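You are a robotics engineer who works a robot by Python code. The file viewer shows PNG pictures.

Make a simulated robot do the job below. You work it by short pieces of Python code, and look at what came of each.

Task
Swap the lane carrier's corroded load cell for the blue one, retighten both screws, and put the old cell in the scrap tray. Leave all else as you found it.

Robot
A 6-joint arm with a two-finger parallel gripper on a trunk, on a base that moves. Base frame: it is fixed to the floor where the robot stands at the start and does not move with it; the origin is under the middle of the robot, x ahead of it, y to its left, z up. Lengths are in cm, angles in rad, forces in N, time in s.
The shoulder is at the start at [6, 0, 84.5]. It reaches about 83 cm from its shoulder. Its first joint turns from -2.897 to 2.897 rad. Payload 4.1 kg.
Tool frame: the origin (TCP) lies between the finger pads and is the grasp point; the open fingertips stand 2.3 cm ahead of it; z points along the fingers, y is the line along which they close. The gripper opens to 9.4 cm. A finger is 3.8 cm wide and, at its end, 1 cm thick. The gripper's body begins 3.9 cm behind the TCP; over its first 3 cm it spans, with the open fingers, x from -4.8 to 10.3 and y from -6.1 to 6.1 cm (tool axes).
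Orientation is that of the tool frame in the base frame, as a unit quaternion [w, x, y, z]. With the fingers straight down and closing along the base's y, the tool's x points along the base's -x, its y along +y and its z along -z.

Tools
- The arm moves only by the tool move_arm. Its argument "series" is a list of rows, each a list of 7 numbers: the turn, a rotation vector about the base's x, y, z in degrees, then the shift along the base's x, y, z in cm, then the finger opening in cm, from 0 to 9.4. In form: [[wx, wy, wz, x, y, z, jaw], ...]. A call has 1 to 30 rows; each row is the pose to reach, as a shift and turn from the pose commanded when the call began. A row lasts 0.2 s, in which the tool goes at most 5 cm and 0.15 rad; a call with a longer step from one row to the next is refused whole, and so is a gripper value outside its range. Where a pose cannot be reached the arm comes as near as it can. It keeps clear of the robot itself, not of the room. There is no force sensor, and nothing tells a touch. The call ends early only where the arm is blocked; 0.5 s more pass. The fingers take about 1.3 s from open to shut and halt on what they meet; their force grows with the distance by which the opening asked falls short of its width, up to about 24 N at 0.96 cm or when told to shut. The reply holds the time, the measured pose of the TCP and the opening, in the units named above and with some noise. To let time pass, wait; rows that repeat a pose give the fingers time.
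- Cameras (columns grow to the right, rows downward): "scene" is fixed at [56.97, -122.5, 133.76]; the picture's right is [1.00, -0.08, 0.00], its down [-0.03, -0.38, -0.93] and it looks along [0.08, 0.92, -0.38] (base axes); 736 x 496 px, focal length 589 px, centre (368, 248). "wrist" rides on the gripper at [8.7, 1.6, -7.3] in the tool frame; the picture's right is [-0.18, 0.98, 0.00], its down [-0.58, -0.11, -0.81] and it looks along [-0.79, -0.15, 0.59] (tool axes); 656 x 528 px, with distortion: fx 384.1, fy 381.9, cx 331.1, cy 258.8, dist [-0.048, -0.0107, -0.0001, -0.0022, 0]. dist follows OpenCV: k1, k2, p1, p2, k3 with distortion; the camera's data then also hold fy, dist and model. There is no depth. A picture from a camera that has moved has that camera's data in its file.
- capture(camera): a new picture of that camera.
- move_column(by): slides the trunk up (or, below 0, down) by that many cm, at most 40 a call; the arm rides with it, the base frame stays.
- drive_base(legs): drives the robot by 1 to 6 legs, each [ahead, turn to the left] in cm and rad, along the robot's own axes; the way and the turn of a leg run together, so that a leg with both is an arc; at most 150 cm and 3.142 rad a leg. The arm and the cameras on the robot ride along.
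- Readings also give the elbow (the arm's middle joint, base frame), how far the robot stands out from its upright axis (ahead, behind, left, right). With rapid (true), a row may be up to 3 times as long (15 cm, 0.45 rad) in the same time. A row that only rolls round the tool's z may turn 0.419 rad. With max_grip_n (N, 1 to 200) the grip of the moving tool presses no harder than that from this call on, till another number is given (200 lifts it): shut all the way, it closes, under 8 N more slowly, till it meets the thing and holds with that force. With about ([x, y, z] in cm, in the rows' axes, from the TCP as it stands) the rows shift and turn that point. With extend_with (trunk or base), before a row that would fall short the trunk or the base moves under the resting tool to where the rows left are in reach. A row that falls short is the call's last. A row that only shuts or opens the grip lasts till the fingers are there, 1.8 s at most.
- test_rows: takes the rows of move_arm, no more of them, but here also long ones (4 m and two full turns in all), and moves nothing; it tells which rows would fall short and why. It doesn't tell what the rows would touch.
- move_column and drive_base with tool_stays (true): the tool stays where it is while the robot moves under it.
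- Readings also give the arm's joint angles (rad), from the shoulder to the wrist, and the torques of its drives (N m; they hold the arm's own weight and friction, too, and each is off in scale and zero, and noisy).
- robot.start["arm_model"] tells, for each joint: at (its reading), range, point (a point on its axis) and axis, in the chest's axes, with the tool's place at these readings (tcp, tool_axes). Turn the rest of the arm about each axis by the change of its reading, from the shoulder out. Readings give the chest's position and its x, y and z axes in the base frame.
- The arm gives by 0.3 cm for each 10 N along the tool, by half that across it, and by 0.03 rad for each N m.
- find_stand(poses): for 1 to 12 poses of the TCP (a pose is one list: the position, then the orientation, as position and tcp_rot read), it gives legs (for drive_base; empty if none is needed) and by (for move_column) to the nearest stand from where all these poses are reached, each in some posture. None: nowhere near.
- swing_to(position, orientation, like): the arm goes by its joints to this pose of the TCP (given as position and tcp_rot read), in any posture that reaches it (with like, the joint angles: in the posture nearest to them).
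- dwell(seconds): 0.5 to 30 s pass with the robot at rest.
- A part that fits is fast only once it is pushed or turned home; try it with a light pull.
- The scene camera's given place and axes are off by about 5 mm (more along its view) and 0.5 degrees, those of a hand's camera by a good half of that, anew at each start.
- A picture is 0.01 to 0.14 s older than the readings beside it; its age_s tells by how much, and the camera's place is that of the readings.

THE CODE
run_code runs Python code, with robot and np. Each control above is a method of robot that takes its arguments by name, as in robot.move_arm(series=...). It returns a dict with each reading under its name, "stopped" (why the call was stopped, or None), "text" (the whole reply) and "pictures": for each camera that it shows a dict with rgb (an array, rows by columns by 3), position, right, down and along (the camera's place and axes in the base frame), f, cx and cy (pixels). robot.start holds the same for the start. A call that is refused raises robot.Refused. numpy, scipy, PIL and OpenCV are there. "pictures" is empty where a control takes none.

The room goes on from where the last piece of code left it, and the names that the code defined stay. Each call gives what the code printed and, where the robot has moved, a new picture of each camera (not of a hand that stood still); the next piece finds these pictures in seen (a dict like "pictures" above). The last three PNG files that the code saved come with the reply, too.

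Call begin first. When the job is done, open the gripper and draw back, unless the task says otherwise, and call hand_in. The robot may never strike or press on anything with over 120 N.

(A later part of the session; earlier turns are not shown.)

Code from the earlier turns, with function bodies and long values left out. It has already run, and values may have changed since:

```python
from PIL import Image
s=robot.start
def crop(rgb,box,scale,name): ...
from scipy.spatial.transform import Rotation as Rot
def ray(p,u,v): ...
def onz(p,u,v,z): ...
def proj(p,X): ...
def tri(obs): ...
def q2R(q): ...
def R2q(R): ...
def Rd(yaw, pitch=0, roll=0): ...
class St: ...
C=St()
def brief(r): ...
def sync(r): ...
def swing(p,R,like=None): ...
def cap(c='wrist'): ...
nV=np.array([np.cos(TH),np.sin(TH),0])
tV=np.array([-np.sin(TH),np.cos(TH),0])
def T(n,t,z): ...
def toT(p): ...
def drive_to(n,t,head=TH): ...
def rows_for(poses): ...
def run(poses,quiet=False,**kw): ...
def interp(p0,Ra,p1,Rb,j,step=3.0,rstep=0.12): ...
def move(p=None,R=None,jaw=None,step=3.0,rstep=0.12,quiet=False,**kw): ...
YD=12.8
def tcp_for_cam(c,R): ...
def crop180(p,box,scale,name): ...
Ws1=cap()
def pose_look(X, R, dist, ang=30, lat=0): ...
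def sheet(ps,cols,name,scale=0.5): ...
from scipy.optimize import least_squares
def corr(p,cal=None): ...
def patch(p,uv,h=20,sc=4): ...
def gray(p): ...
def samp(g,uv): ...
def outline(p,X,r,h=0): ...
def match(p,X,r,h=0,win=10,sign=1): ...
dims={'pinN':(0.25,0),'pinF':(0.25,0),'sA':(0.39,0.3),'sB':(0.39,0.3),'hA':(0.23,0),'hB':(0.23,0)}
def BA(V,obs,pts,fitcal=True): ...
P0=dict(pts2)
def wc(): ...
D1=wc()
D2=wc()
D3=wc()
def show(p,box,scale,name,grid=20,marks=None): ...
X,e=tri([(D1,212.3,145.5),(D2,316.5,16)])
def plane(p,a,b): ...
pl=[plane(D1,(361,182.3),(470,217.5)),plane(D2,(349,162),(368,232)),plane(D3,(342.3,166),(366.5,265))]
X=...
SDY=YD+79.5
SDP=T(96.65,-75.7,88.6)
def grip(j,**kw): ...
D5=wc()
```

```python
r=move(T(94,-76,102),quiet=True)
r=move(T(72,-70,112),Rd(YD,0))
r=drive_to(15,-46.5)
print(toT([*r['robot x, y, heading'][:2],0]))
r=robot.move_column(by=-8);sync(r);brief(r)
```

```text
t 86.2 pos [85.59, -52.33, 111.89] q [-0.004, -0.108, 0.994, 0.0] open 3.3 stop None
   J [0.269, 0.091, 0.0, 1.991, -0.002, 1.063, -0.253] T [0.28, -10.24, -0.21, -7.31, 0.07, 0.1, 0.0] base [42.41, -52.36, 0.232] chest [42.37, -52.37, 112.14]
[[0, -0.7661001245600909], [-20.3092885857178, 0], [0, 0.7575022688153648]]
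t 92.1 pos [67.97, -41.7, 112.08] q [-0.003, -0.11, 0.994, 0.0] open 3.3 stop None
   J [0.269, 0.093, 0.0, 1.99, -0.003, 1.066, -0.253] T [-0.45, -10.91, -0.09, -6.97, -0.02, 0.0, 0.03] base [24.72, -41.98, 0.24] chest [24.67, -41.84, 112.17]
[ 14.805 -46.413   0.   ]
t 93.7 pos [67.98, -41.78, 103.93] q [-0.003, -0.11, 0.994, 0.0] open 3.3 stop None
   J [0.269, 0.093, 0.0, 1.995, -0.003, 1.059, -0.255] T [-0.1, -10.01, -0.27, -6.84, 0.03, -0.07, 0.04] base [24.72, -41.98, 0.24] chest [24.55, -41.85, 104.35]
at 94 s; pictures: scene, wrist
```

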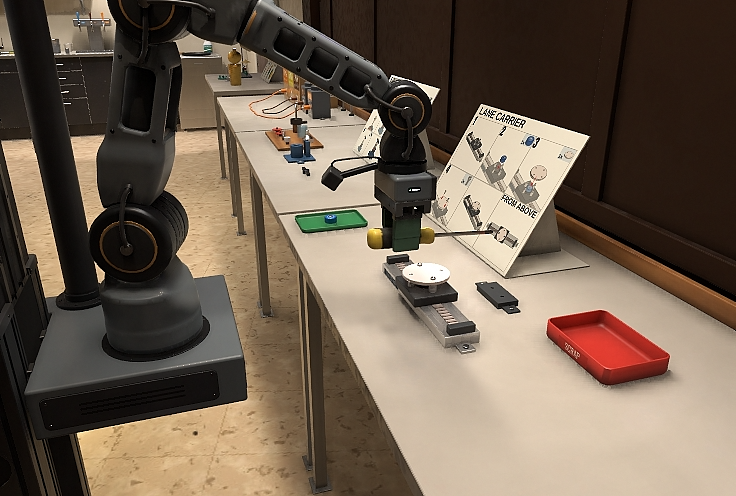

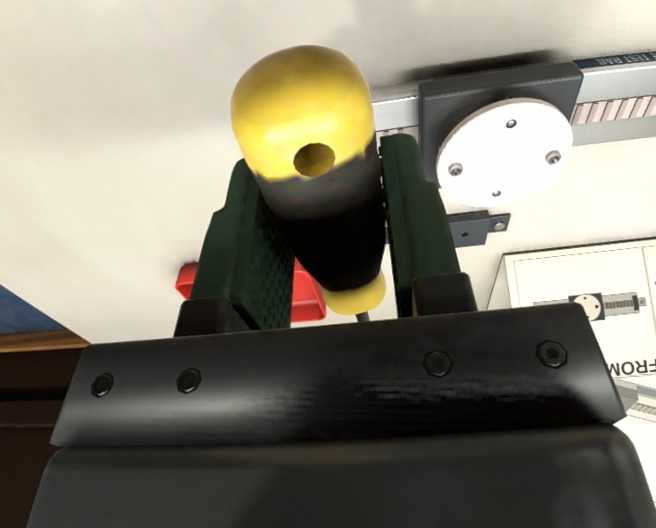

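```python
AM=s['arm_model']
def fk(q,last=None,pts=False):
    last=last or C.last
    Rc=np.array(last['chest axes']).T;pc=np.array(last['chest position'])
    Rr=np.eye(3);tt=np.zeros(3);PP=[]
    for i in range(7):
        ax=np.array(AM['axis'][i]);pt=np.array(AM['point'][i])
        PP.append(pc+Rc@(Rr@pt+tt))
        if i==2:continue
        Ri=Rot.from_rotvec(ax/np.linalg.norm(ax)*(q[i]-AM['at'][i])).as_matrix()
        tt=tt+Rr@(pt-Ri@pt);Rr=Rr@Ri
    p=pc+Rc@(Rr@np.array(AM['tcp'])+tt);R=Rot.from_matrix(Rc@Rr@np.array(AM['tool_axes']).T)
    return (p,R,PP) if pts else (p,R)
IDX=[0,1,3,4,5,6]
def ik(p,R,q0=None,last=None):
    q0=np.array(C.last['joint angles'] if q0 is None else q0,float)
    def full(x):q=np.zeros(7);q[IDX]=x;return q
    def res(x):
        pp,RR=fk(full(x),last);return np.r_[pp-p,30*(RR*R.inv()).as_rotvec()]
    rg=np.array(AM['range'])[IDX]
    f=least_squares(res,np.clip(q0[IDX],rg[:,0]+1e-3,rg[:,1]-1e-3),bounds=(rg[:,0],rg[:,1]))
    return full(f.x),np.linalg.norm(f.fun)
p,R=fk(C.last['joint angles']);print(p,C.last['position'])
for t in(-74,-78,-82):
  for q0 in([1.2,1,0,1.9,1.5,-1.5,0],[1.2,1,0,1.9,-1.5,1.5,0]):
    for rl in (0,180):
        R=Rd(YD,85)*Rot.from_euler('z',rl,degrees=True)
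        q,e=ik(T(51,t,88),R,q0);print(t,rl,q,round(e,2),'cam up' if R.apply([1,0,0])[2]>0 else 'down',toT(fk(q,pts=True)[2][3]))
w=corr(seen['wrist'])
for k in P0: print(k,proj(w,P0[k])[0],match(w,P0[k],*dims[k],win=6))
print(toT(onz(w,0,275,85.8)))
```

```text
[ 67.838 -41.781 103.887] [67.98, -41.78, 103.93]
-74 0 [ 1.154  0.82   0.     2.272 -1.147 -1.463  0.045] 0.0 down [ 31.177 -69.193 123.005]
-74 180 [1.154 0.82  0.    2.272 1.994 1.463 0.045] 0.0 cam up [ 31.17  -69.195 123.008]
-74 0 [ 1.154  0.82   0.     2.272 -1.147 -1.463  0.045] 0.0 down [ 31.177 -69.193 123.005]
-74 180 [ 0.294  0.882  0.     2.566 -2.862  1.812  0.043] 21.43 cam up [ 46.03  -53.544 121.397]
-78 0 [ 1.202  0.846  0.     2.149 -1.207 -1.43   0.137] 0.0 down [ 30.226 -70.119 122.34 ]
-78 180 [1.203 0.846 0.    2.149 1.935 1.43  0.137] 0.0 cam up [ 30.22  -70.12  122.342]
-78 0 [ 1.202  0.846  0.     2.149 -1.207 -1.43   0.137] 0.0 down [ 30.226 -70.119 122.34 ]
-78 180 [ 0.366  0.831  0.     2.516 -2.862  1.697  0.005] 23.82 cam up [ 44.587 -55.028 122.725]
-82 0 [ 1.241  0.883  0.     2.017 -1.259 -1.406  0.231] 0.0 down [ 29.501 -71.082 121.378]
-82 180 [1.242 0.883 0.    2.017 1.882 1.406 0.231] 0.0 cam up [ 29.495 -71.082 121.38 ]
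-82 0 [ 1.241  0.883  0.     2.017 -1.259 -1.406  0.231] 0.0 down [ 29.501 -71.082 121.378]
-82 180 [ 0.444  0.797  0.     2.428 -2.862  1.556 -0.045] 26.01 cam up [ 43.24  -56.604 123.583]
pinN [511.161 123.568] (array([510.761, 123.168]), np.float32(8.333049))
pinF [496.473 193.537] (array([496.173, 193.437]), np.float32(8.81088))
sA [455.189 169.075] (array([455.089, 168.775]), np.float32(8.45059))
sB [552.629 156.664] (array([552.429, 156.764]), np.float32(8.137295))
hA [427.1   238.907] (array([425.1  , 233.007]), np.float32(0.9685257))
hB [464.746 234.689] (array([464.446, 234.289]), np.float32(6.691328))
[  77.518 -100.727   85.8  ]
at 94 s; pictures: none, as the robot has not moved
```

```python
r=move(T(53,-78,104),Rd(YD,0),quiet=True);robot.dwell(seconds=0.5)
E1=wc()
r=move(T(52,-78,91),step=2);robot.dwell(seconds=0.5)
E2=wc();SE2=cap('scene')
show(E1,(0,0,656,340),2,'a.png');show(SE2,(240,380,640,496),3,'b.png');
```

```text
t 98.0 pos [67.81, -64.62, 91.01] q [0.001, -0.112, 0.994, 0.0] open 3.3 stop None
   J [0.806, 0.501, 0.0, 1.857, 0.0, 0.782, -0.794] T [-0.01, -15.3, -0.06, -5.73, 0.01, -0.01, 0.07] base [24.72, -41.98, 0.24] chest [24.53, -41.85, 104.35]
at 98 s; pictures: scene, wrist, a.png, b.png
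```

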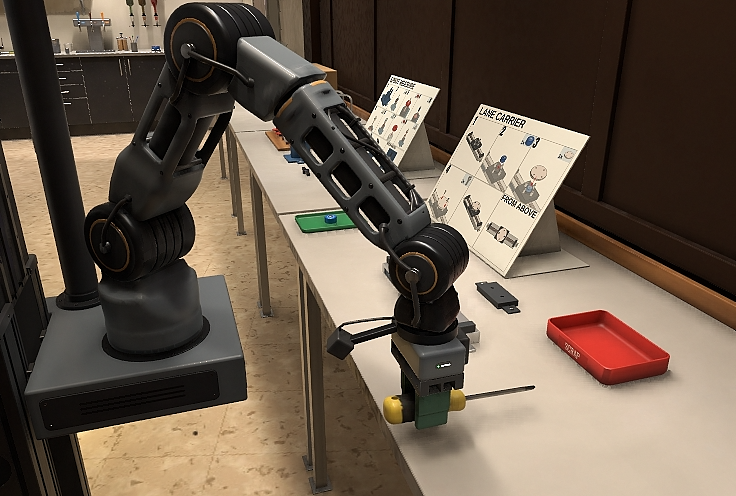

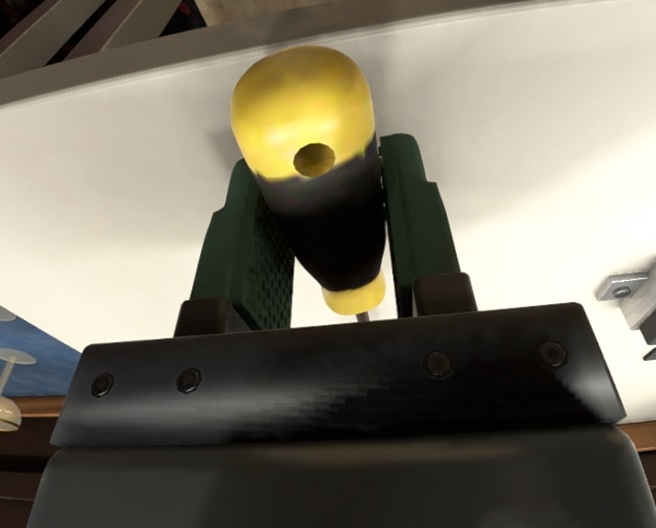

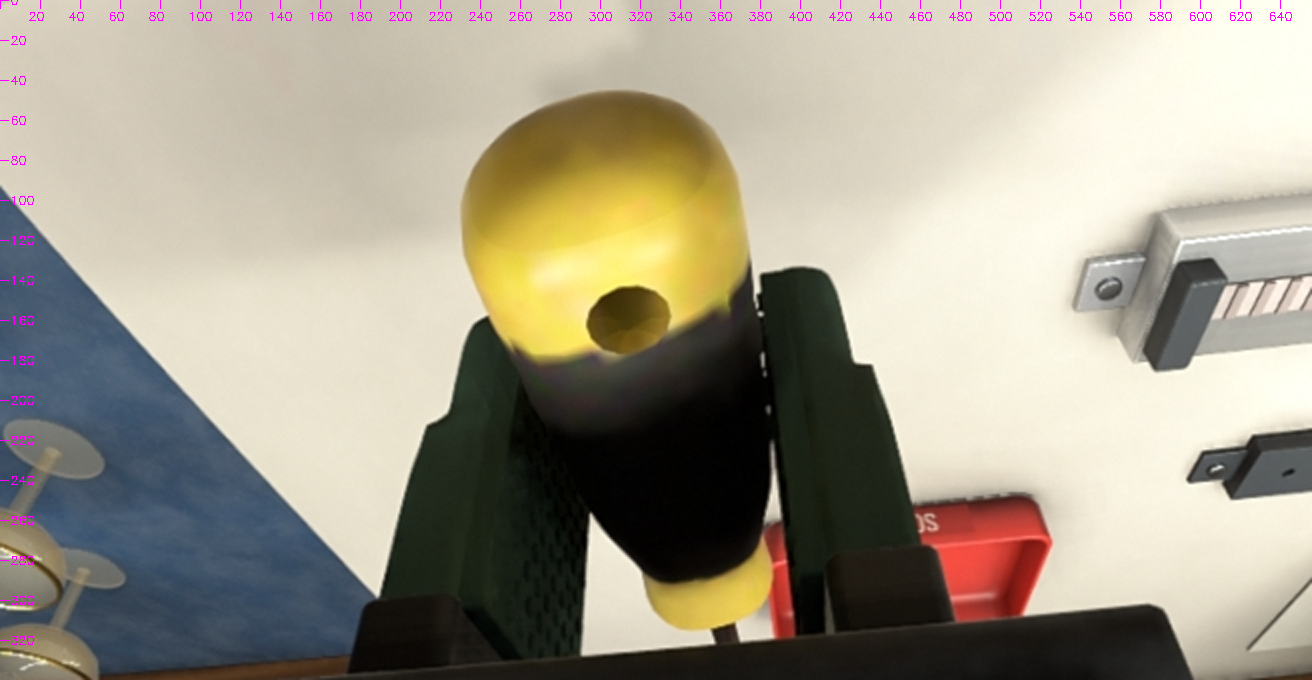

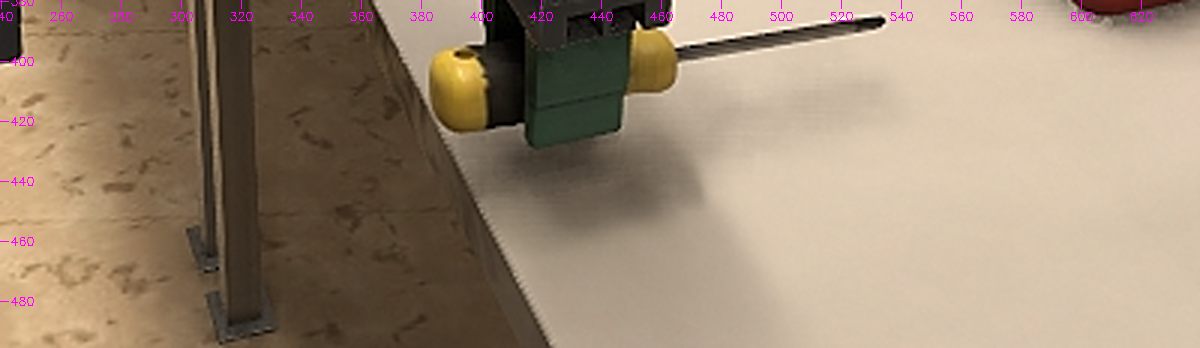

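```python
def ont(p,u,v,t):
    o,d=ray(p,u,v);return o+d*(t-o@tV)/(d@tV)
print('edge',[toT(onz(E2,*uv,85.8)) for uv in[(0,105),(200,59),(400,20),(540,2)]])
for uv in[(383,411),(465,397.5),(534,386.3)]:print(toT(ont(SE2,*uv,-78)))
print('finger corners',[toT(ont(SE2,*uv,-78-2.5)) for uv in[(416,429),(447,423)]])
print('edge by scene',[toT(onz(SE2,*uv,85.8)) for uv in[(364,381),(423,495)]])
pl=[plane(E2,(0,105),(540,2)),plane(SE2,(364,381),(423,495))]
for t in(-78,):
    A=np.array([q[0] for q in pl]+[tV]);b=np.array([q[1] for q in pl]+[t]);print(toT(np.linalg.solve(A,b)))
```

```text
edge [array([ 48.094, -89.582,  85.8  ]), array([ 48.164, -81.656,  85.8  ]), array([ 48.162, -75.275,  85.8  ]), array([ 48.275, -71.159,  85.8  ])]
[ 47.43  -78.     89.607]
[ 58.154 -78.     89.14 ]
[ 67.97  -78.     88.688]
finger corners [array([ 50.668, -80.5  ,  88.126]), array([ 54.636, -80.5  ,  88.027])]
edge by scene [array([ 48.691, -66.319,  85.8  ]), array([ 48.542, -87.965,  85.8  ])]
[ 87.453 -78.     -8.172]
at 98 s; pictures: none, as the robot has not moved
```

```python
r=move(T(51.6,-78,88.5),step=0.7)
robot.dwell(seconds=0.5)
grip(3.8);robot.dwell(seconds=1)
a=wc();
grip(5.0);robot.dwell(seconds=1.5)
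b=wc();sheet([a,b],2,'a.png',1)
```

```text
t 99.5 pos [67.51, -64.62, 88.55] q [0.001, -0.112, 0.994, 0.0] open 3.3 stop None
   J [0.813, 0.546, 0.0, 1.873, 0.002, 0.721, -0.803] T [0.06, -15.36, -0.24, -5.33, -0.08, -0.1, 0.07] base [24.72, -41.98, 0.24] chest [24.55, -41.86, 104.35]
t 101.4 pos [67.51, -64.63, 88.53] q [0.0, -0.112, 0.994, 0.0] open 3.76 stop None
   J [0.813, 0.548, 0.0, 1.873, 0.0, 0.719, -0.801] T [-0.12, -14.93, -0.22, -5.52, -0.01, 0.01, 0.02] base [24.72, -41.98, 0.24] chest [24.54, -41.86, 104.35]
t 103.8 pos [67.51, -64.63, 88.53] q [0.0, -0.112, 0.994, 0.0] open 4.99 stop None
   J [0.813, 0.548, 0.0, 1.873, 0.0, 0.719, -0.801] T [-0.11, -14.82, -0.23, -5.55, 0.02, 0.02, 0.03] base [24.72, -41.98, 0.24] chest [24.54, -41.86, 104.35]
at 105 s; pictures: scene, wrist, a.png
```

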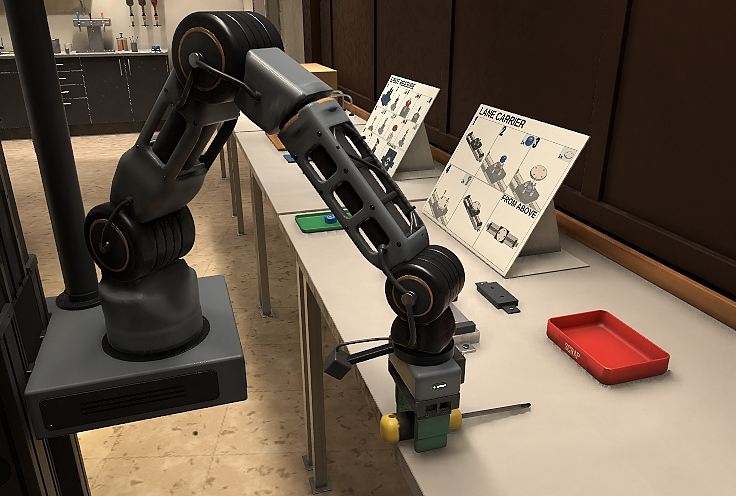

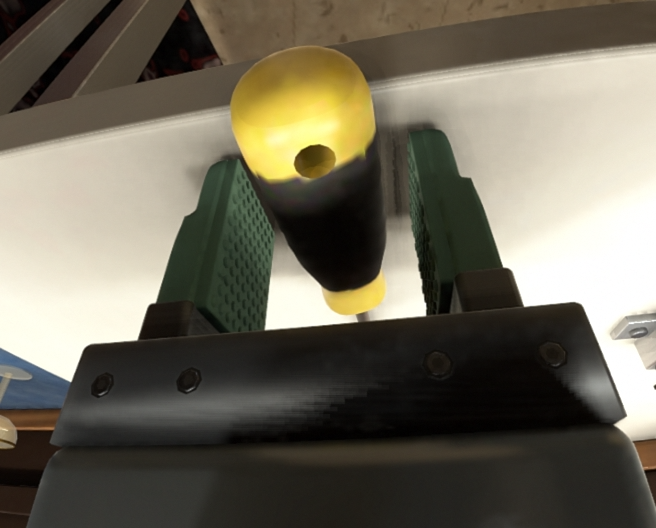

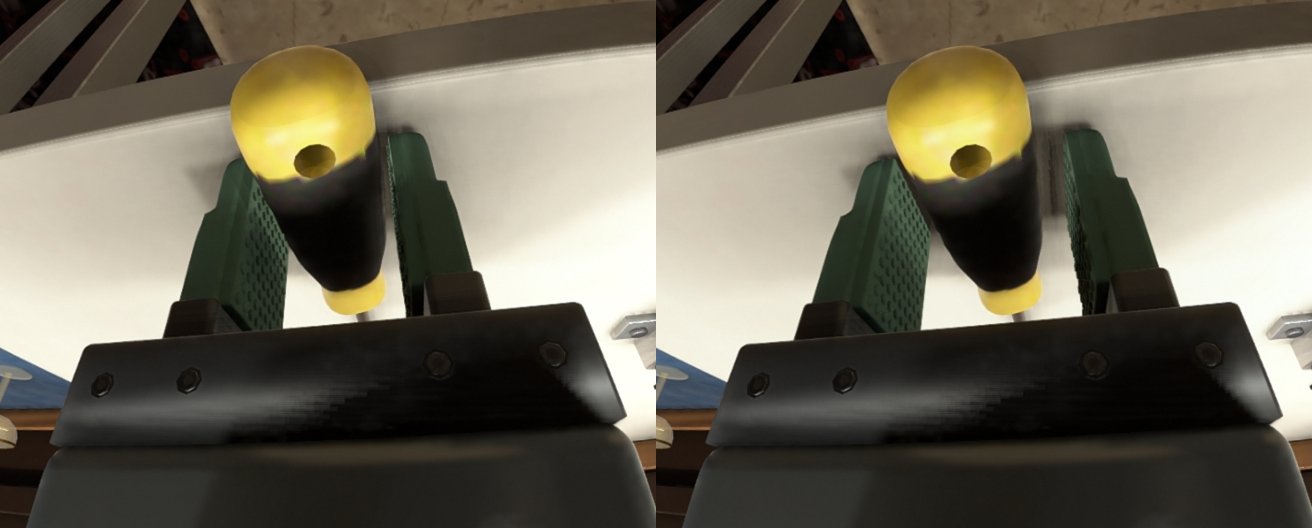

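```python
grip(7)
r=move(T(51.6,-78,97),step=2,jaw=9.4,quiet=True)
DV=[]
for X,yw,pt,d,a in[(T(57,-78,87),0,-15,24,32),(T(57,-78,87),75,0,22,40),(T(57,-78,87),-85,0,22,40),(T(66,-78,87),-85,-5,13,36)]:
    R=Rd(YD+yw,pt);p=pose_look(X,R,d,a);print(toT(p))
    move(np.r_[p[:2],max(p[2],96)],R,quiet=True);move(p,R,quiet=True);robot.dwell(seconds=0.5);DV.append(wc())
sheet([show(v,(120,0,560,320),1.6,None) for v in DV],2,'a.png',1)
```

```text
t 106.7 pos [67.51, -64.59, 88.51] q [0.0, -0.112, 0.994, 0.0] open 7.0 stop None
   J [0.812, 0.548, 0.0, 1.874, 0.0, 0.719, -0.799] T [0.05, -14.93, 0.16, -5.55, 0.03, 0.03, 0.04] base [24.72, -41.98, 0.24] chest [24.54, -41.86, 104.35]
[ 56.532 -77.212 100.534]
[ 55.041 -83.036  96.469]
[ 57.119 -72.598  96.469]
[ 65.814 -79.39   90.057]
at 122 s; pictures: scene, wrist, a.png
```

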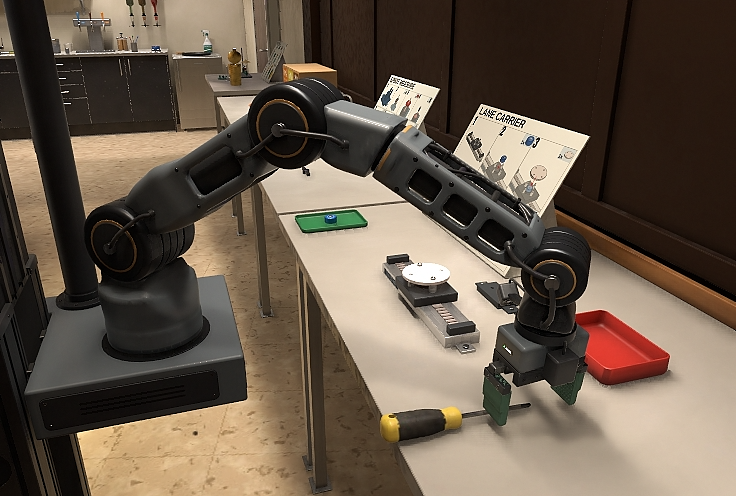

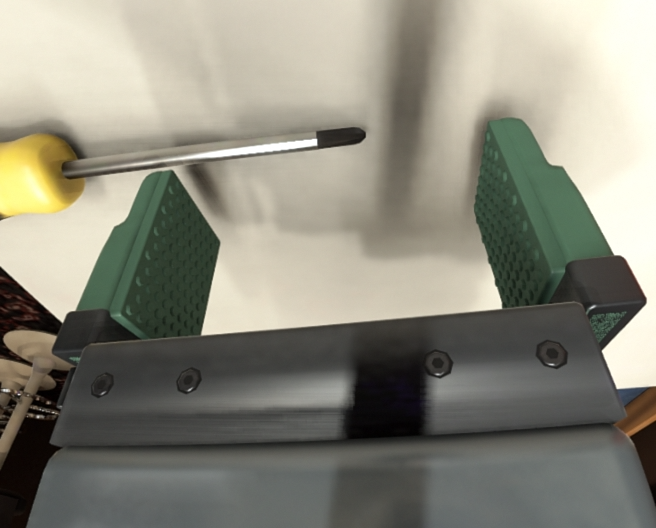

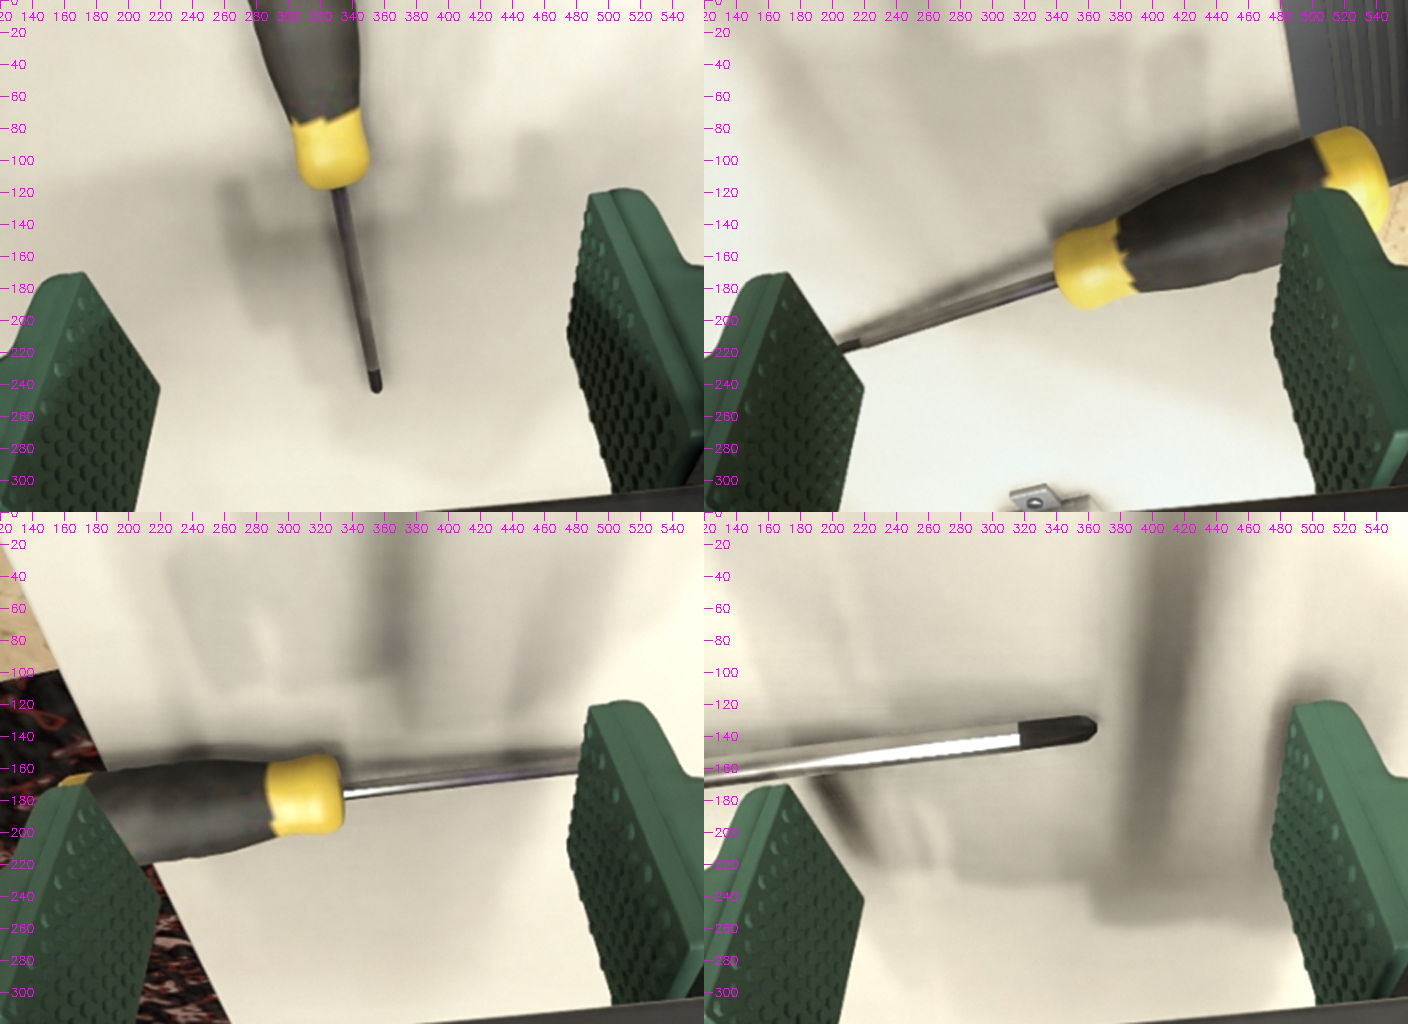

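```python
im=show(DV[3],(305,115,375,160),14,None,grid=10)
Image.fromarray(np.clip(255*(im/255.)**0.5*1.3,0,255).astype(np.uint8)).save('a.png')
X,e=tri([(DV[0],355.3,245.3),(DV[3],365.5,134.5)]);print('tip',toT(X),e)
pl=[plane(DV[0],(331,119),(353,230)),plane(DV[3],(66,170),(365.5,134.5)),plane(DV[1],(338,174),(216,215))]
for n in(46.4,49.8,57,67):
    A=np.array([q[0] for q in pl]+[nV*10]);b=np.array([q[1] for q in pl]+[n*10]);X=np.linalg.lstsq(A,b,rcond=None)[0];print(toT(X),A@X-b)
print(toT(ont(DV[1],548,111,-78)))
r=move(C.p+[0,0,10],quiet=True)
```

```text
tip [ 67.002 -78.104  86.506] [0.07292744550784533, 0.07292744550784003]
[ 46.4   -78.292  87.665] [ 0.042 -0.032 -0.019 -0.   ]
[ 49.8   -78.249  87.5  ] [ 0.044 -0.033 -0.02  -0.   ]
[ 57.    -78.158  87.153] [ 0.048 -0.037 -0.022 -0.   ]
[ 67.    -78.032  86.67 ] [ 0.055 -0.041 -0.024 -0.   ]
[ 46.327 -78.     87.647]
at 124 s; pictures: scene, wrist, a.png
```

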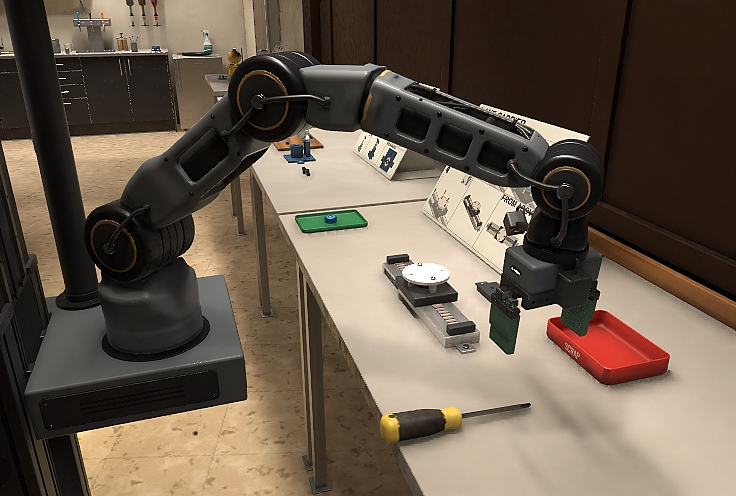

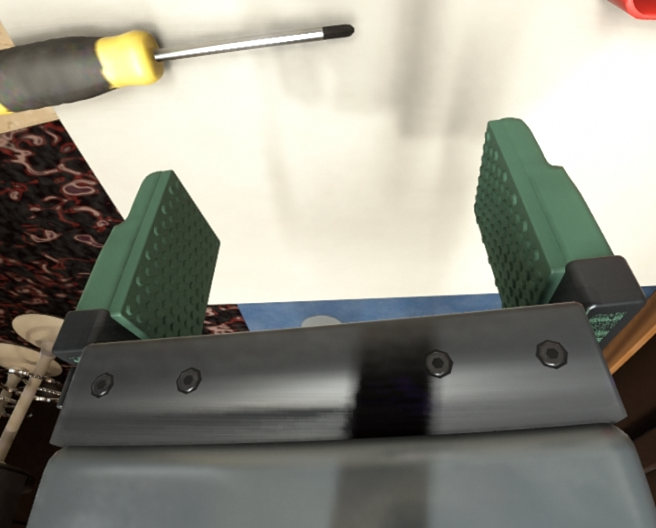

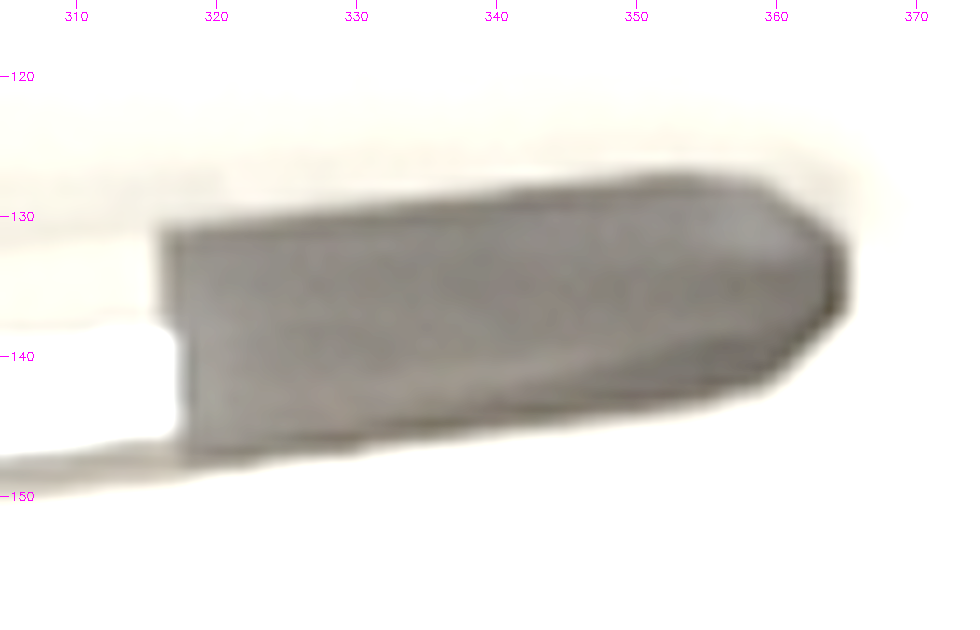

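```python
def jpath(q1,q0=None):
    q0=np.array(C.last['joint angles']) if q0 is None else q0
    pa,Ra=fk(q0)
    n=4
    while True:
        P=[fk(q0+(q1-q0)*k/n) for k in range(n+1)]
        if max(np.linalg.norm(P[k+1][0]-P[k][0]) for k in range(n))<3.5 and max((P[k+1][1]*P[k][1].inv()).magnitude() for k in range(n))<0.12:break
        n+=2
    return [(p,R,C.jaw) for p,R in P[1:]]
RH=Rd(YD+0.3,85.3)*Rot.from_euler('z',180,degrees=True)
qh,e=ik(T(48,-78.2,102),RH,[1.2,.8,0,2.1,1.9,1.4,0.1]);print(qh,e)
path=jpath(qh);print(len(path),min(p[2] for p,_,_ in path),[toT(p).round(0) for p,_,_ in path[::3]])
for X in[T(42,-78.2,95),T(42,-78.2,88.4),T(49.6,-78.2,88)]:print(ik(X,RH,qh))
r=run(path)
```

```text
[1.289 0.387 0.    2.287 1.793 1.369 0.457] 2.441054452559166e-14
20 97.97702875686423 [array([ 65., -79.,  99.]), array([ 62., -77.,  98.]), array([ 59., -75.,  98.]), array([ 57., -75.,  99.]), array([ 55., -75., 100.]), array([ 53., -76., 101.]), array([ 49., -78., 102.])]
(array([1.468, 0.594, 0.   , 2.297, 1.656, 1.464, 0.25 ]), np.float64(2.560734279914844e-14))
(array([1.468, 0.82 , 0.   , 2.22 , 1.671, 1.478, 0.102]), np.float64(1.4299721350395392e-13))
(array([1.244, 0.847, 0.   , 2.156, 1.89 , 1.444, 0.132]), np.float64(8.194518629896466e-13))
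t 128.0 pos [64.15, -65.69, 101.95] q [-0.077, 0.731, 0.085, 0.672] open 9.39 stop None
   J [1.292, 0.387, 0.0, 2.29, 1.791, 1.368, 0.454] T [0.06, -11.5, -0.09, -4.54, 0.55, 1.08, -0.01] base [24.72, -41.98, 0.24] chest [24.55, -41.86, 104.35]
at 128 s; pictures: scene, wrist
```

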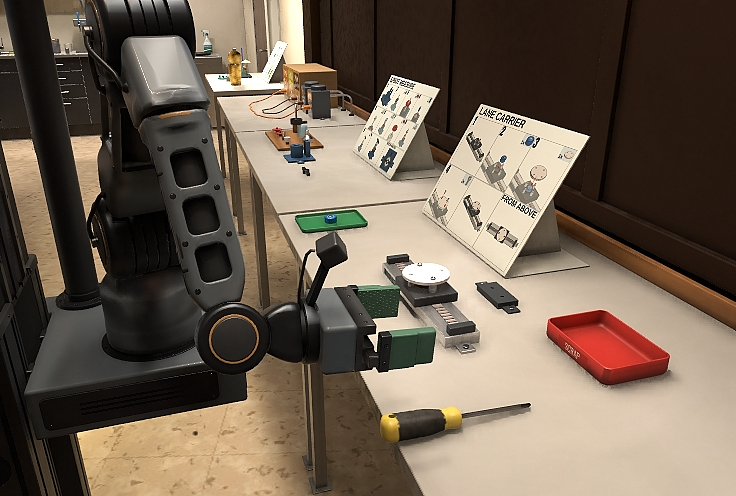

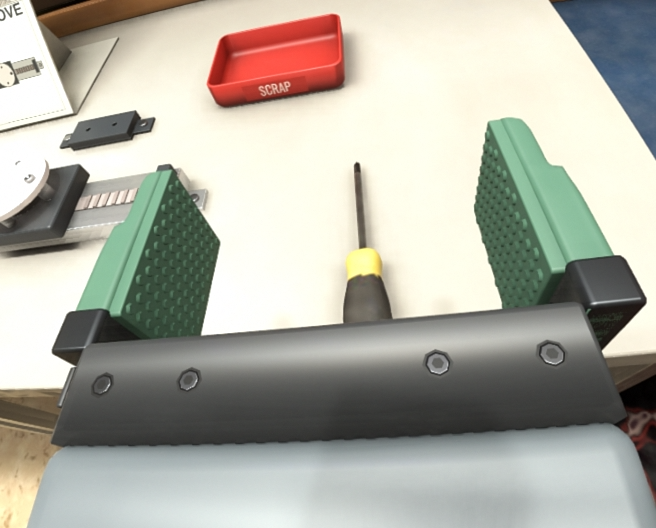

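```python
r=move(T(43,-78.25,96),RH,jaw=6,quiet=True)
r=move(T(43,-78.25,88.9),RH,step=2);robot.dwell(seconds=0.5)
G1=wc()
axis=np.array([T(n,-78.2+(n-49.8)*0.007,87.48-(n-49.8)*0.0523) for n in np.linspace(46.35,67,12)])
show(G1,(180,0,500,330),2.5,'a.png',marks=proj(G1,axis))
r=move(T(48.6,-78.22,88.25),RH,step=1);robot.dwell(seconds=0.5)
G2=wc();show(G2,(180,0,500,330),2.5,'b.png',marks=proj(G2,axis))
show(cap('scene'),(300,350,560,480),4.5,'c.png');
```

```text
t 130.2 pos [59.06, -66.7, 88.72] q [-0.077, 0.73, 0.085, 0.673] open 5.96 stop None
   J [1.443, 0.81, 0.0, 2.224, 1.695, 1.475, 0.106] T [-0.49, -13.67, -0.29, -2.12, 0.26, 1.05, 0.0] base [24.72, -41.98, 0.24] chest [24.53, -41.85, 104.35]
t 132.2 pos [64.57, -65.65, 88.32] q [-0.077, 0.731, 0.084, 0.673] open 5.96 stop None
   J [1.276, 0.834, 0.0, 2.169, 1.857, 1.449, 0.131] T [0.3, -14.41, -0.13, -2.08, 0.17, 1.13, 0.01] base [24.72, -41.98, 0.24] chest [24.55, -41.86, 104.35]
at 133 s; pictures: scene, wrist, a.png, b.png, c.png
```

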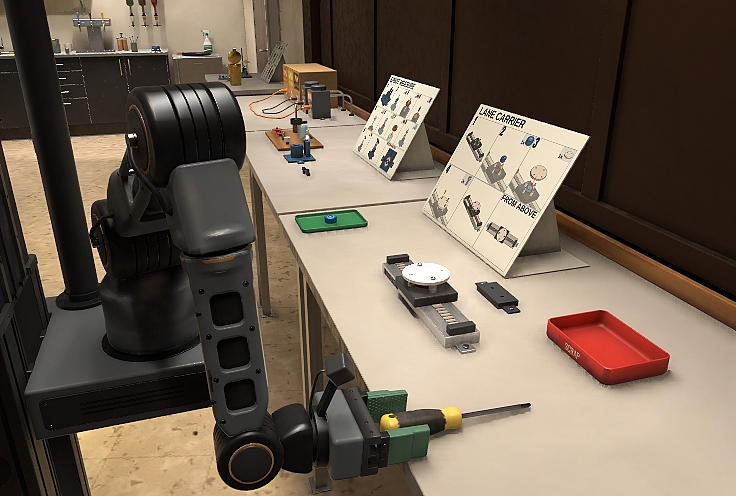

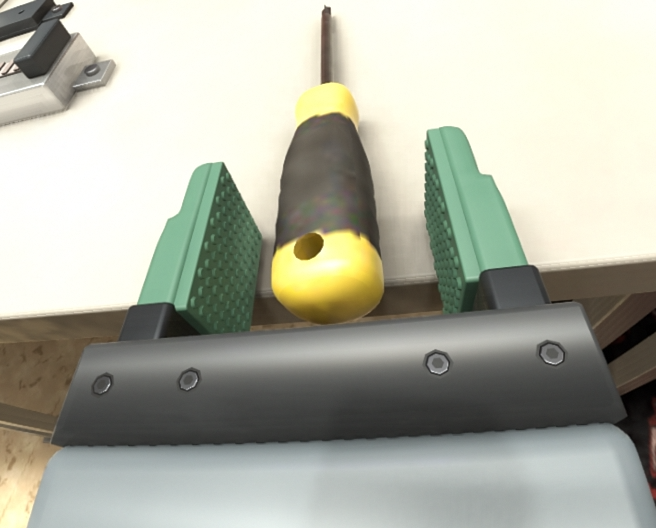

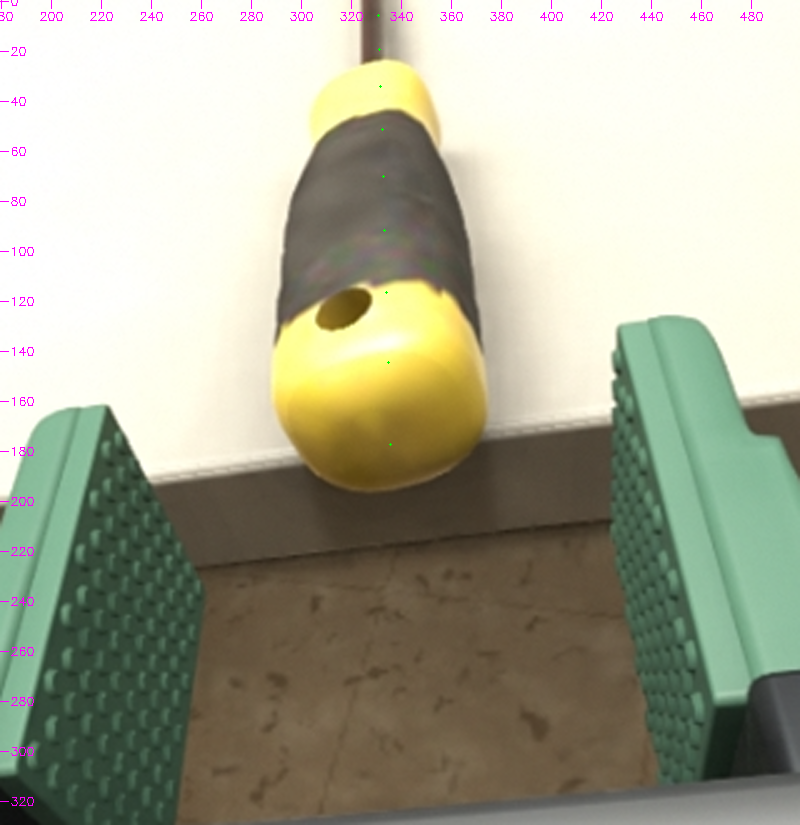

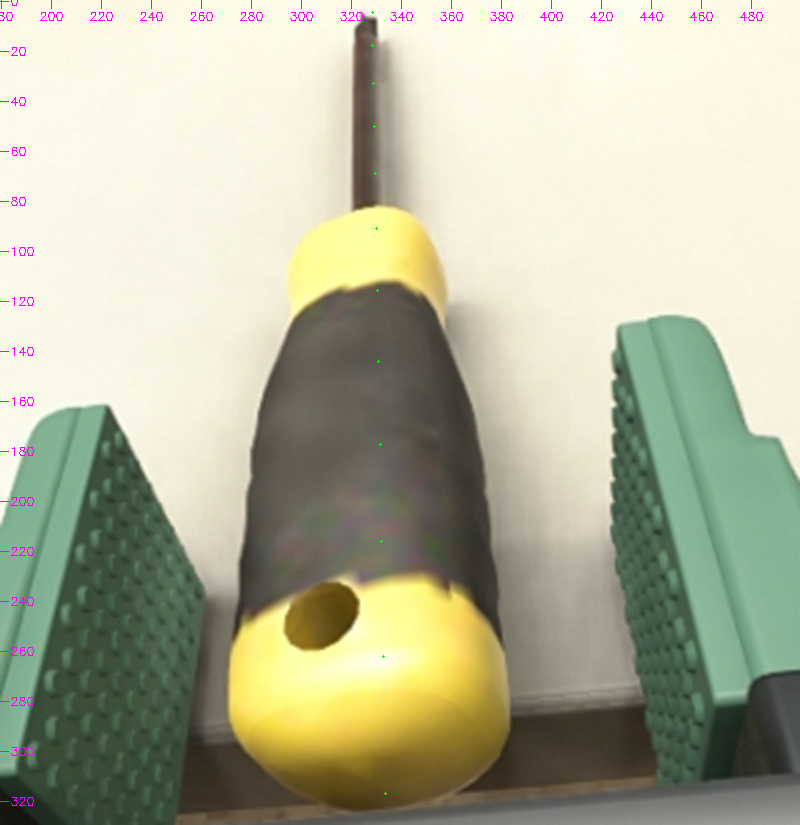

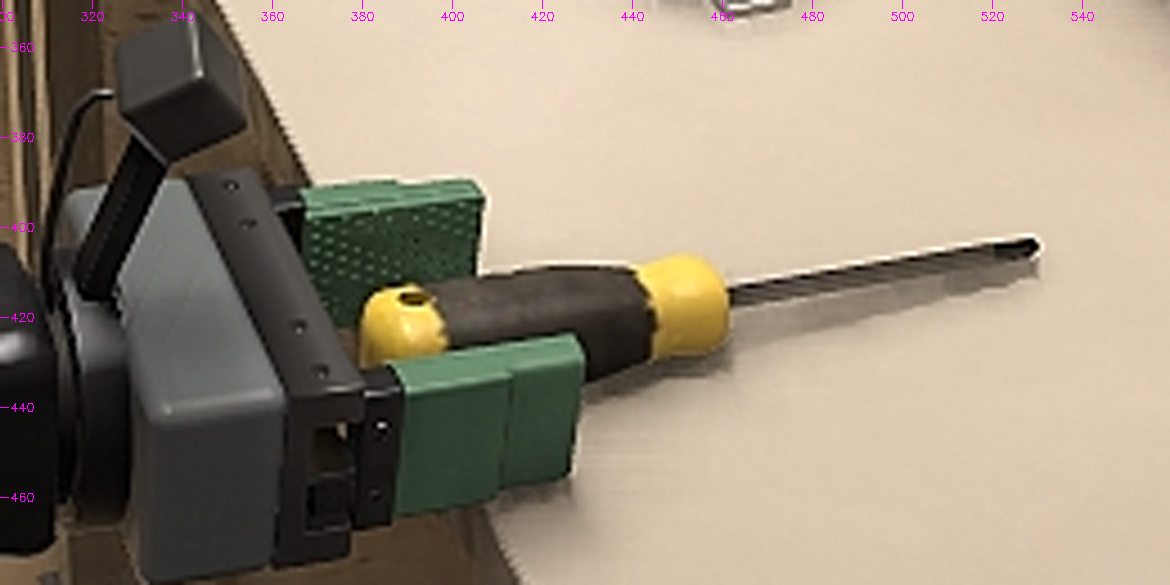

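```python
r=move(T(49.8,-78.05,88.0),RH,step=0.5);robot.dwell(seconds=0.5)
grip(3.8);grip(0)
SD_EDGE=(C.p.copy(),C.R)
G3=wc()
r=move(C.p+[0,0,3],step=0.7,quiet=True)
r=move(T(49.8,-78.05,102),step=2);robot.dwell(seconds=0.5)
G4=wc();sheet([show(g,(230,0,430,330),2.5,None) for g in(G3,G4)],2,'a.png',1)
```

```text
t 133.7 pos [65.62, -65.29, 88.22] q [-0.078, 0.73, 0.085, 0.673] open 5.95 stop None
   J [1.243, 0.845, 0.0, 2.159, 1.89, 1.443, 0.131] T [-0.86, -12.98, -0.19, -2.0, -0.01, 0.52, -0.02] base [24.72, -41.99, 0.238] chest [24.52, -41.92, 104.36]
t 135.5 pos [65.66, -65.13, 88.0] q [-0.079, 0.73, 0.086, 0.674] open 3.83 stop None
   J [1.243, 0.848, 0.0, 2.157, 1.888, 1.449, 0.131] T [-0.49, -12.77, -0.09, -2.06, 0.12, 0.35, 0.01] base [24.72, -41.98, 0.24] chest [24.55, -41.91, 104.35]
t 136.9 pos [65.65, -65.11, 88.0] q [-0.078, 0.728, 0.084, 0.676] open 3.32 stop None
   J [1.243, 0.85, 0.0, 2.155, 1.888, 1.452, 0.129] T [-0.03, -12.94, -0.3, -1.67, 0.13, 0.31, 0.01] base [24.72, -41.98, 0.24] chest [24.56, -41.91, 104.35]
t 140.0 pos [65.96, -65.14, 101.93] q [-0.078, 0.73, 0.084, 0.674] open 3.32 stop None
   J [1.241, 0.401, 0.0, 2.271, 1.836, 1.349, 0.454] T [-0.12, -12.91, -0.16, -4.85, 0.6, 1.25, 0.08] base [24.72, -41.98, 0.24] chest [24.49, -41.88, 104.36]
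at 140 s; pictures: scene, wrist, a.png
```

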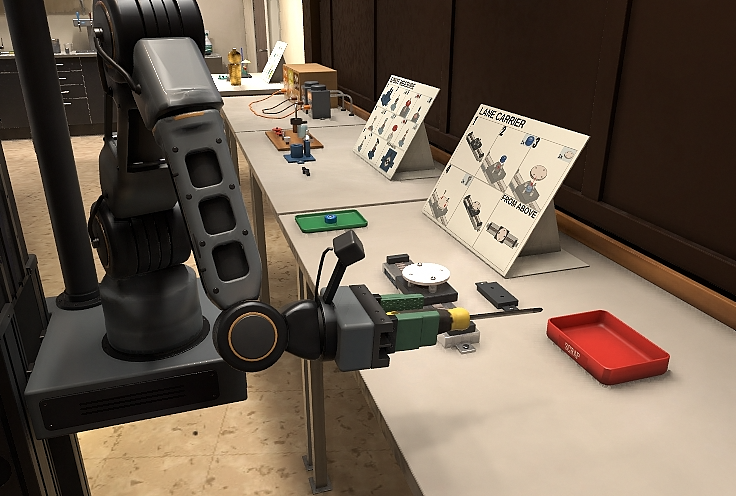

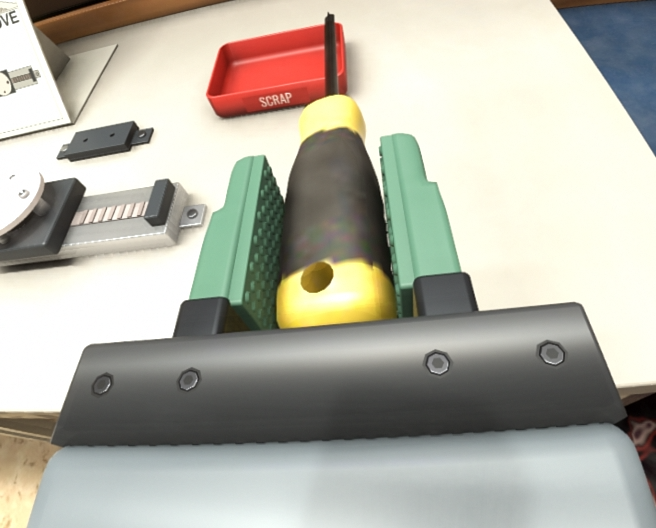

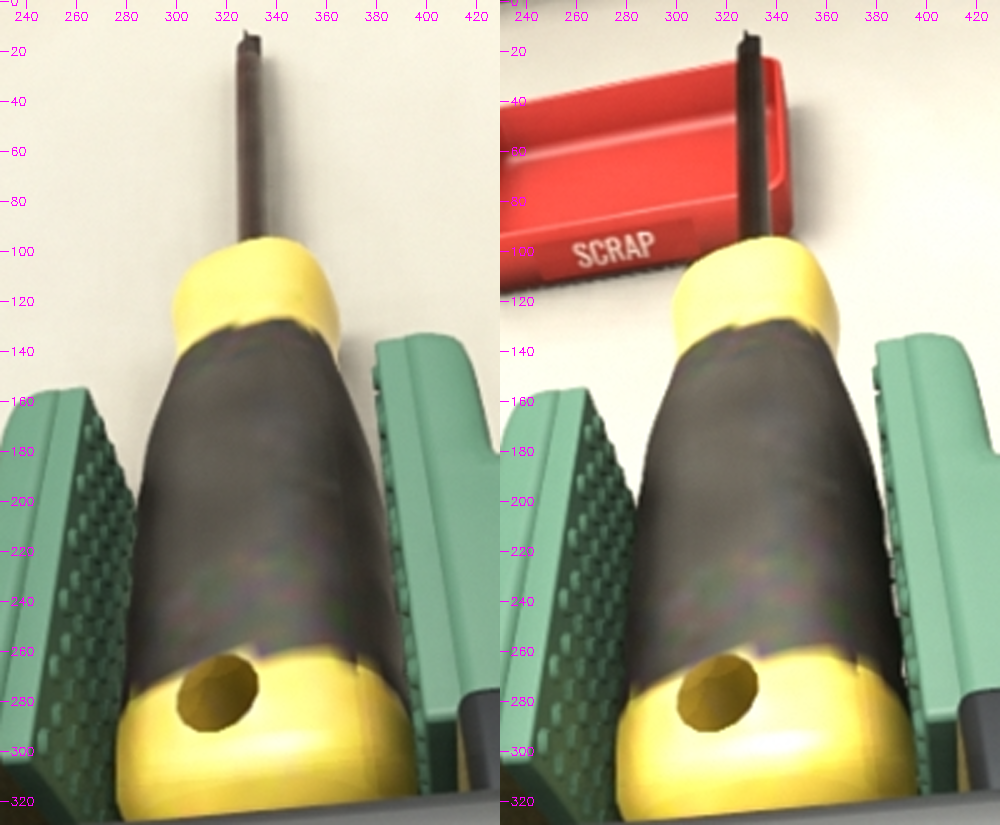

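```python
r=move(T(49.8,-78.05,112),quiet=True)
qv,e=ik(T(57,-74,114),Rd(YD-35,0),[.7,.3,0,1.5,0,1.4,0]);print(qv,e)
path=jpath(qv);TIP=np.array([0,0,17.2])
print(min((p+R.apply(TIP))[2] for p,R,_ in path))
r=run(path)
r=move(T(57,-74,114),Rd(YD-35,0))
def roll(deg,dz=0,jaw=None,per=22,quiet=True,hold=0):
    # roll about tool z; deg>0 = clockwise seen from above when the tool points down (tightening)
    n=max(1,int(np.ceil(abs(deg)/per)));p0=C.p.copy();Ra=C.R
    P=[(p0+[0,0,dz*k/n],Ra*Rot.from_euler('z',deg*k/n,degrees=True),C.jaw) for k in range(1,n+1)]
    return run(P+[P[-1]]*hold,quiet=quiet)
RS=[]
r=roll(-135,quiet=False)
for k in range(7):
    r=robot.dwell(seconds=0.6);RS.append((r,cap('scene')));print(r['joint angles'],r['position'],r['tcp_rot'])
    if k<6: roll(45)
uv=proj(RS[0][1],C.p+C.R.apply(TIP))[0].round().astype(int);print(uv)
sheet([show(p,(uv[0]-16,uv[1]-60,uv[0]+10,uv[1]+10),8,None,grid=10) for r,p in RS],7,'a.png',1)
```

```text
[ 0.664  0.275  0.     1.454 -0.     1.413 -0.041] 6.782787711213459e-14
95.05526952259336
t 146.9 pos [71.96, -59.65, 113.97] q [0.0, 0.191, 0.982, -0.001] open 3.3 stop None
   J [0.667, 0.272, 0.0, 1.461, -0.003, 1.408, -0.047] T [0.03, -13.55, -0.16, -7.37, 0.11, -0.05, 0.07] base [24.72, -41.98, 0.24] chest [24.51, -41.88, 104.36]
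t 147.1 pos [71.93, -59.62, 113.96] q [0.001, 0.19, 0.982, -0.001] open 3.3 stop None
   J [0.667, 0.272, 0.0, 1.461, -0.002, 1.408, -0.047] T [0.28, -13.78, -0.18, -7.26, 0.1, -0.04, 0.08] base [24.72, -41.98, 0.24] chest [24.48, -41.86, 104.37]
t 149.0 pos [71.87, -59.64, 113.92] q [-0.003, 0.832, -0.554, 0.003] open 3.3 stop None
   J [0.67, 0.265, 0.0, 1.468, 0.003, 1.401, -2.402] T [0.04, -13.79, -0.3, -7.27, -0.01, -0.08, 0.09] base [24.72, -41.98, 0.24] chest [24.48, -41.86, 104.37]
[0.67, 0.265, 0.0, 1.468, 0.003, 1.403, -2.4] [71.85, -59.63, 113.89] [-0.001, 0.832, -0.555, 0.003]
[0.667, 0.267, 0.0, 1.466, 0.0, 1.407, -1.618] [71.86, -59.56, 113.89] [0.0, -0.559, 0.829, -0.001]
[0.667, 0.269, 0.0, 1.466, -0.002, 1.405, -0.834] [71.87, -59.58, 113.91] [0.0, -0.2, 0.98, -0.001]
[0.665, 0.271, 0.0, 1.463, -0.005, 1.408, -0.045] [71.88, -59.59, 113.93] [0.0, 0.191, 0.981, -0.002]
[0.663, 0.272, 0.0, 1.459, -0.003, 1.414, 0.738] [71.91, -59.53, 113.89] [-0.002, 0.551, 0.834, -0.003]
[0.667, 0.271, 0.0, 1.461, 0.0, 1.412, 1.524] [71.94, -59.62, 114.02] [0.0, 0.829, 0.56, -0.001]
[0.667, 0.271, 0.0, 1.461, 0.002, 1.41, 2.307] [71.91, -59.62, 113.99] [-0.001, 0.98, 0.2, 0.001]
[446 329]
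at 159 s; pictures: scene, wrist, a.png
```

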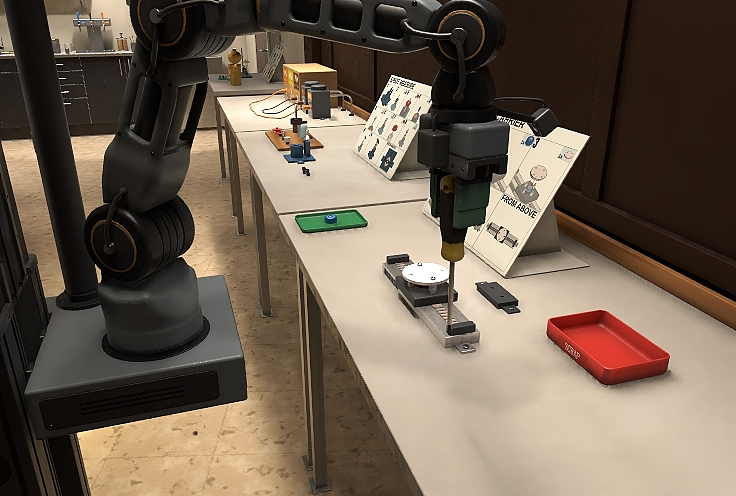

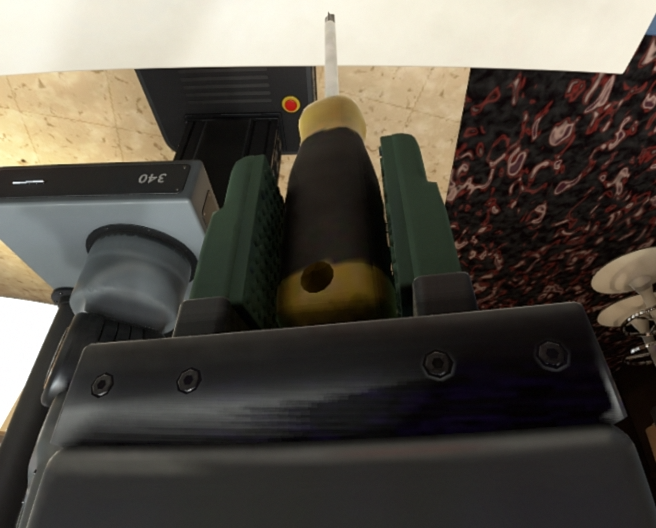

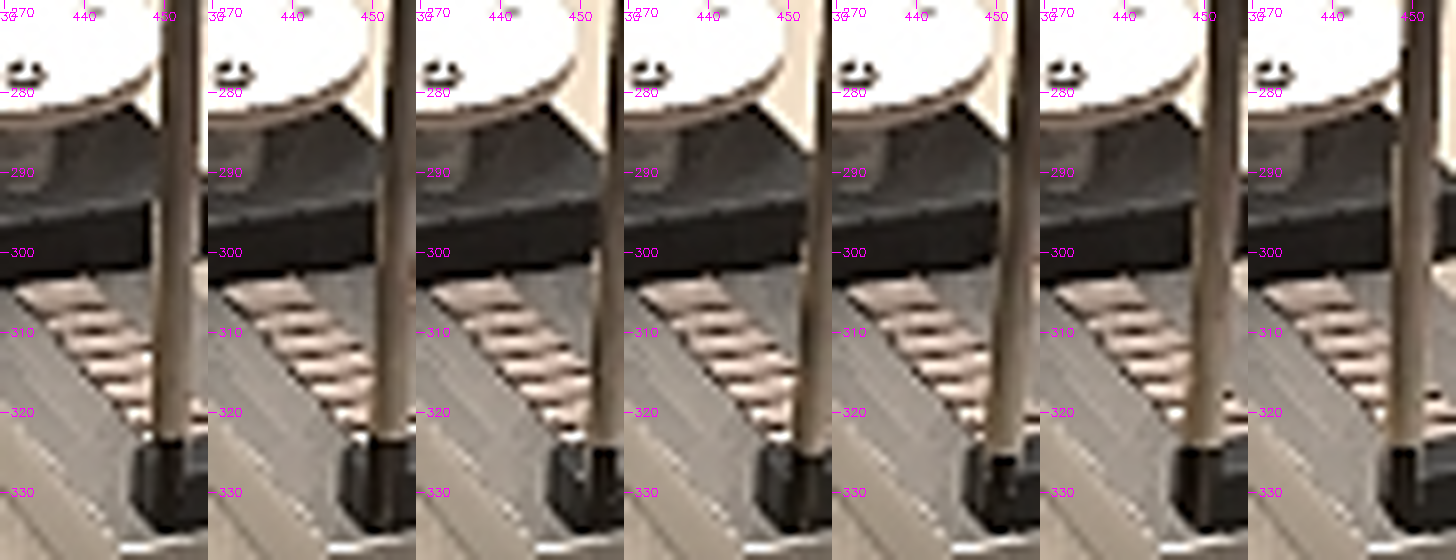

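```python
r=move(T(60,-85,109),quiet=True)
RS=[]
for k in range(7):
    r=robot.dwell(seconds=0.6);RS.append((r,cap('scene'),cap('wrist')))
    if k<6: roll(-45)
uv=proj(RS[0][1],C.p+C.R.apply(TIP))[0].round().astype(int);print(uv)
sheet([show(p,(uv[0]-8,uv[1]-80,uv[0]+22,uv[1]+10),7,None,grid=10) for r,p,w in RS],7,'a.png',1)
show(RS[3][2],(310,0,350,40),16,'b.png',grid=5);
```

```text
[509 411]
at 171 s; pictures: scene, wrist, a.png, b.png
```

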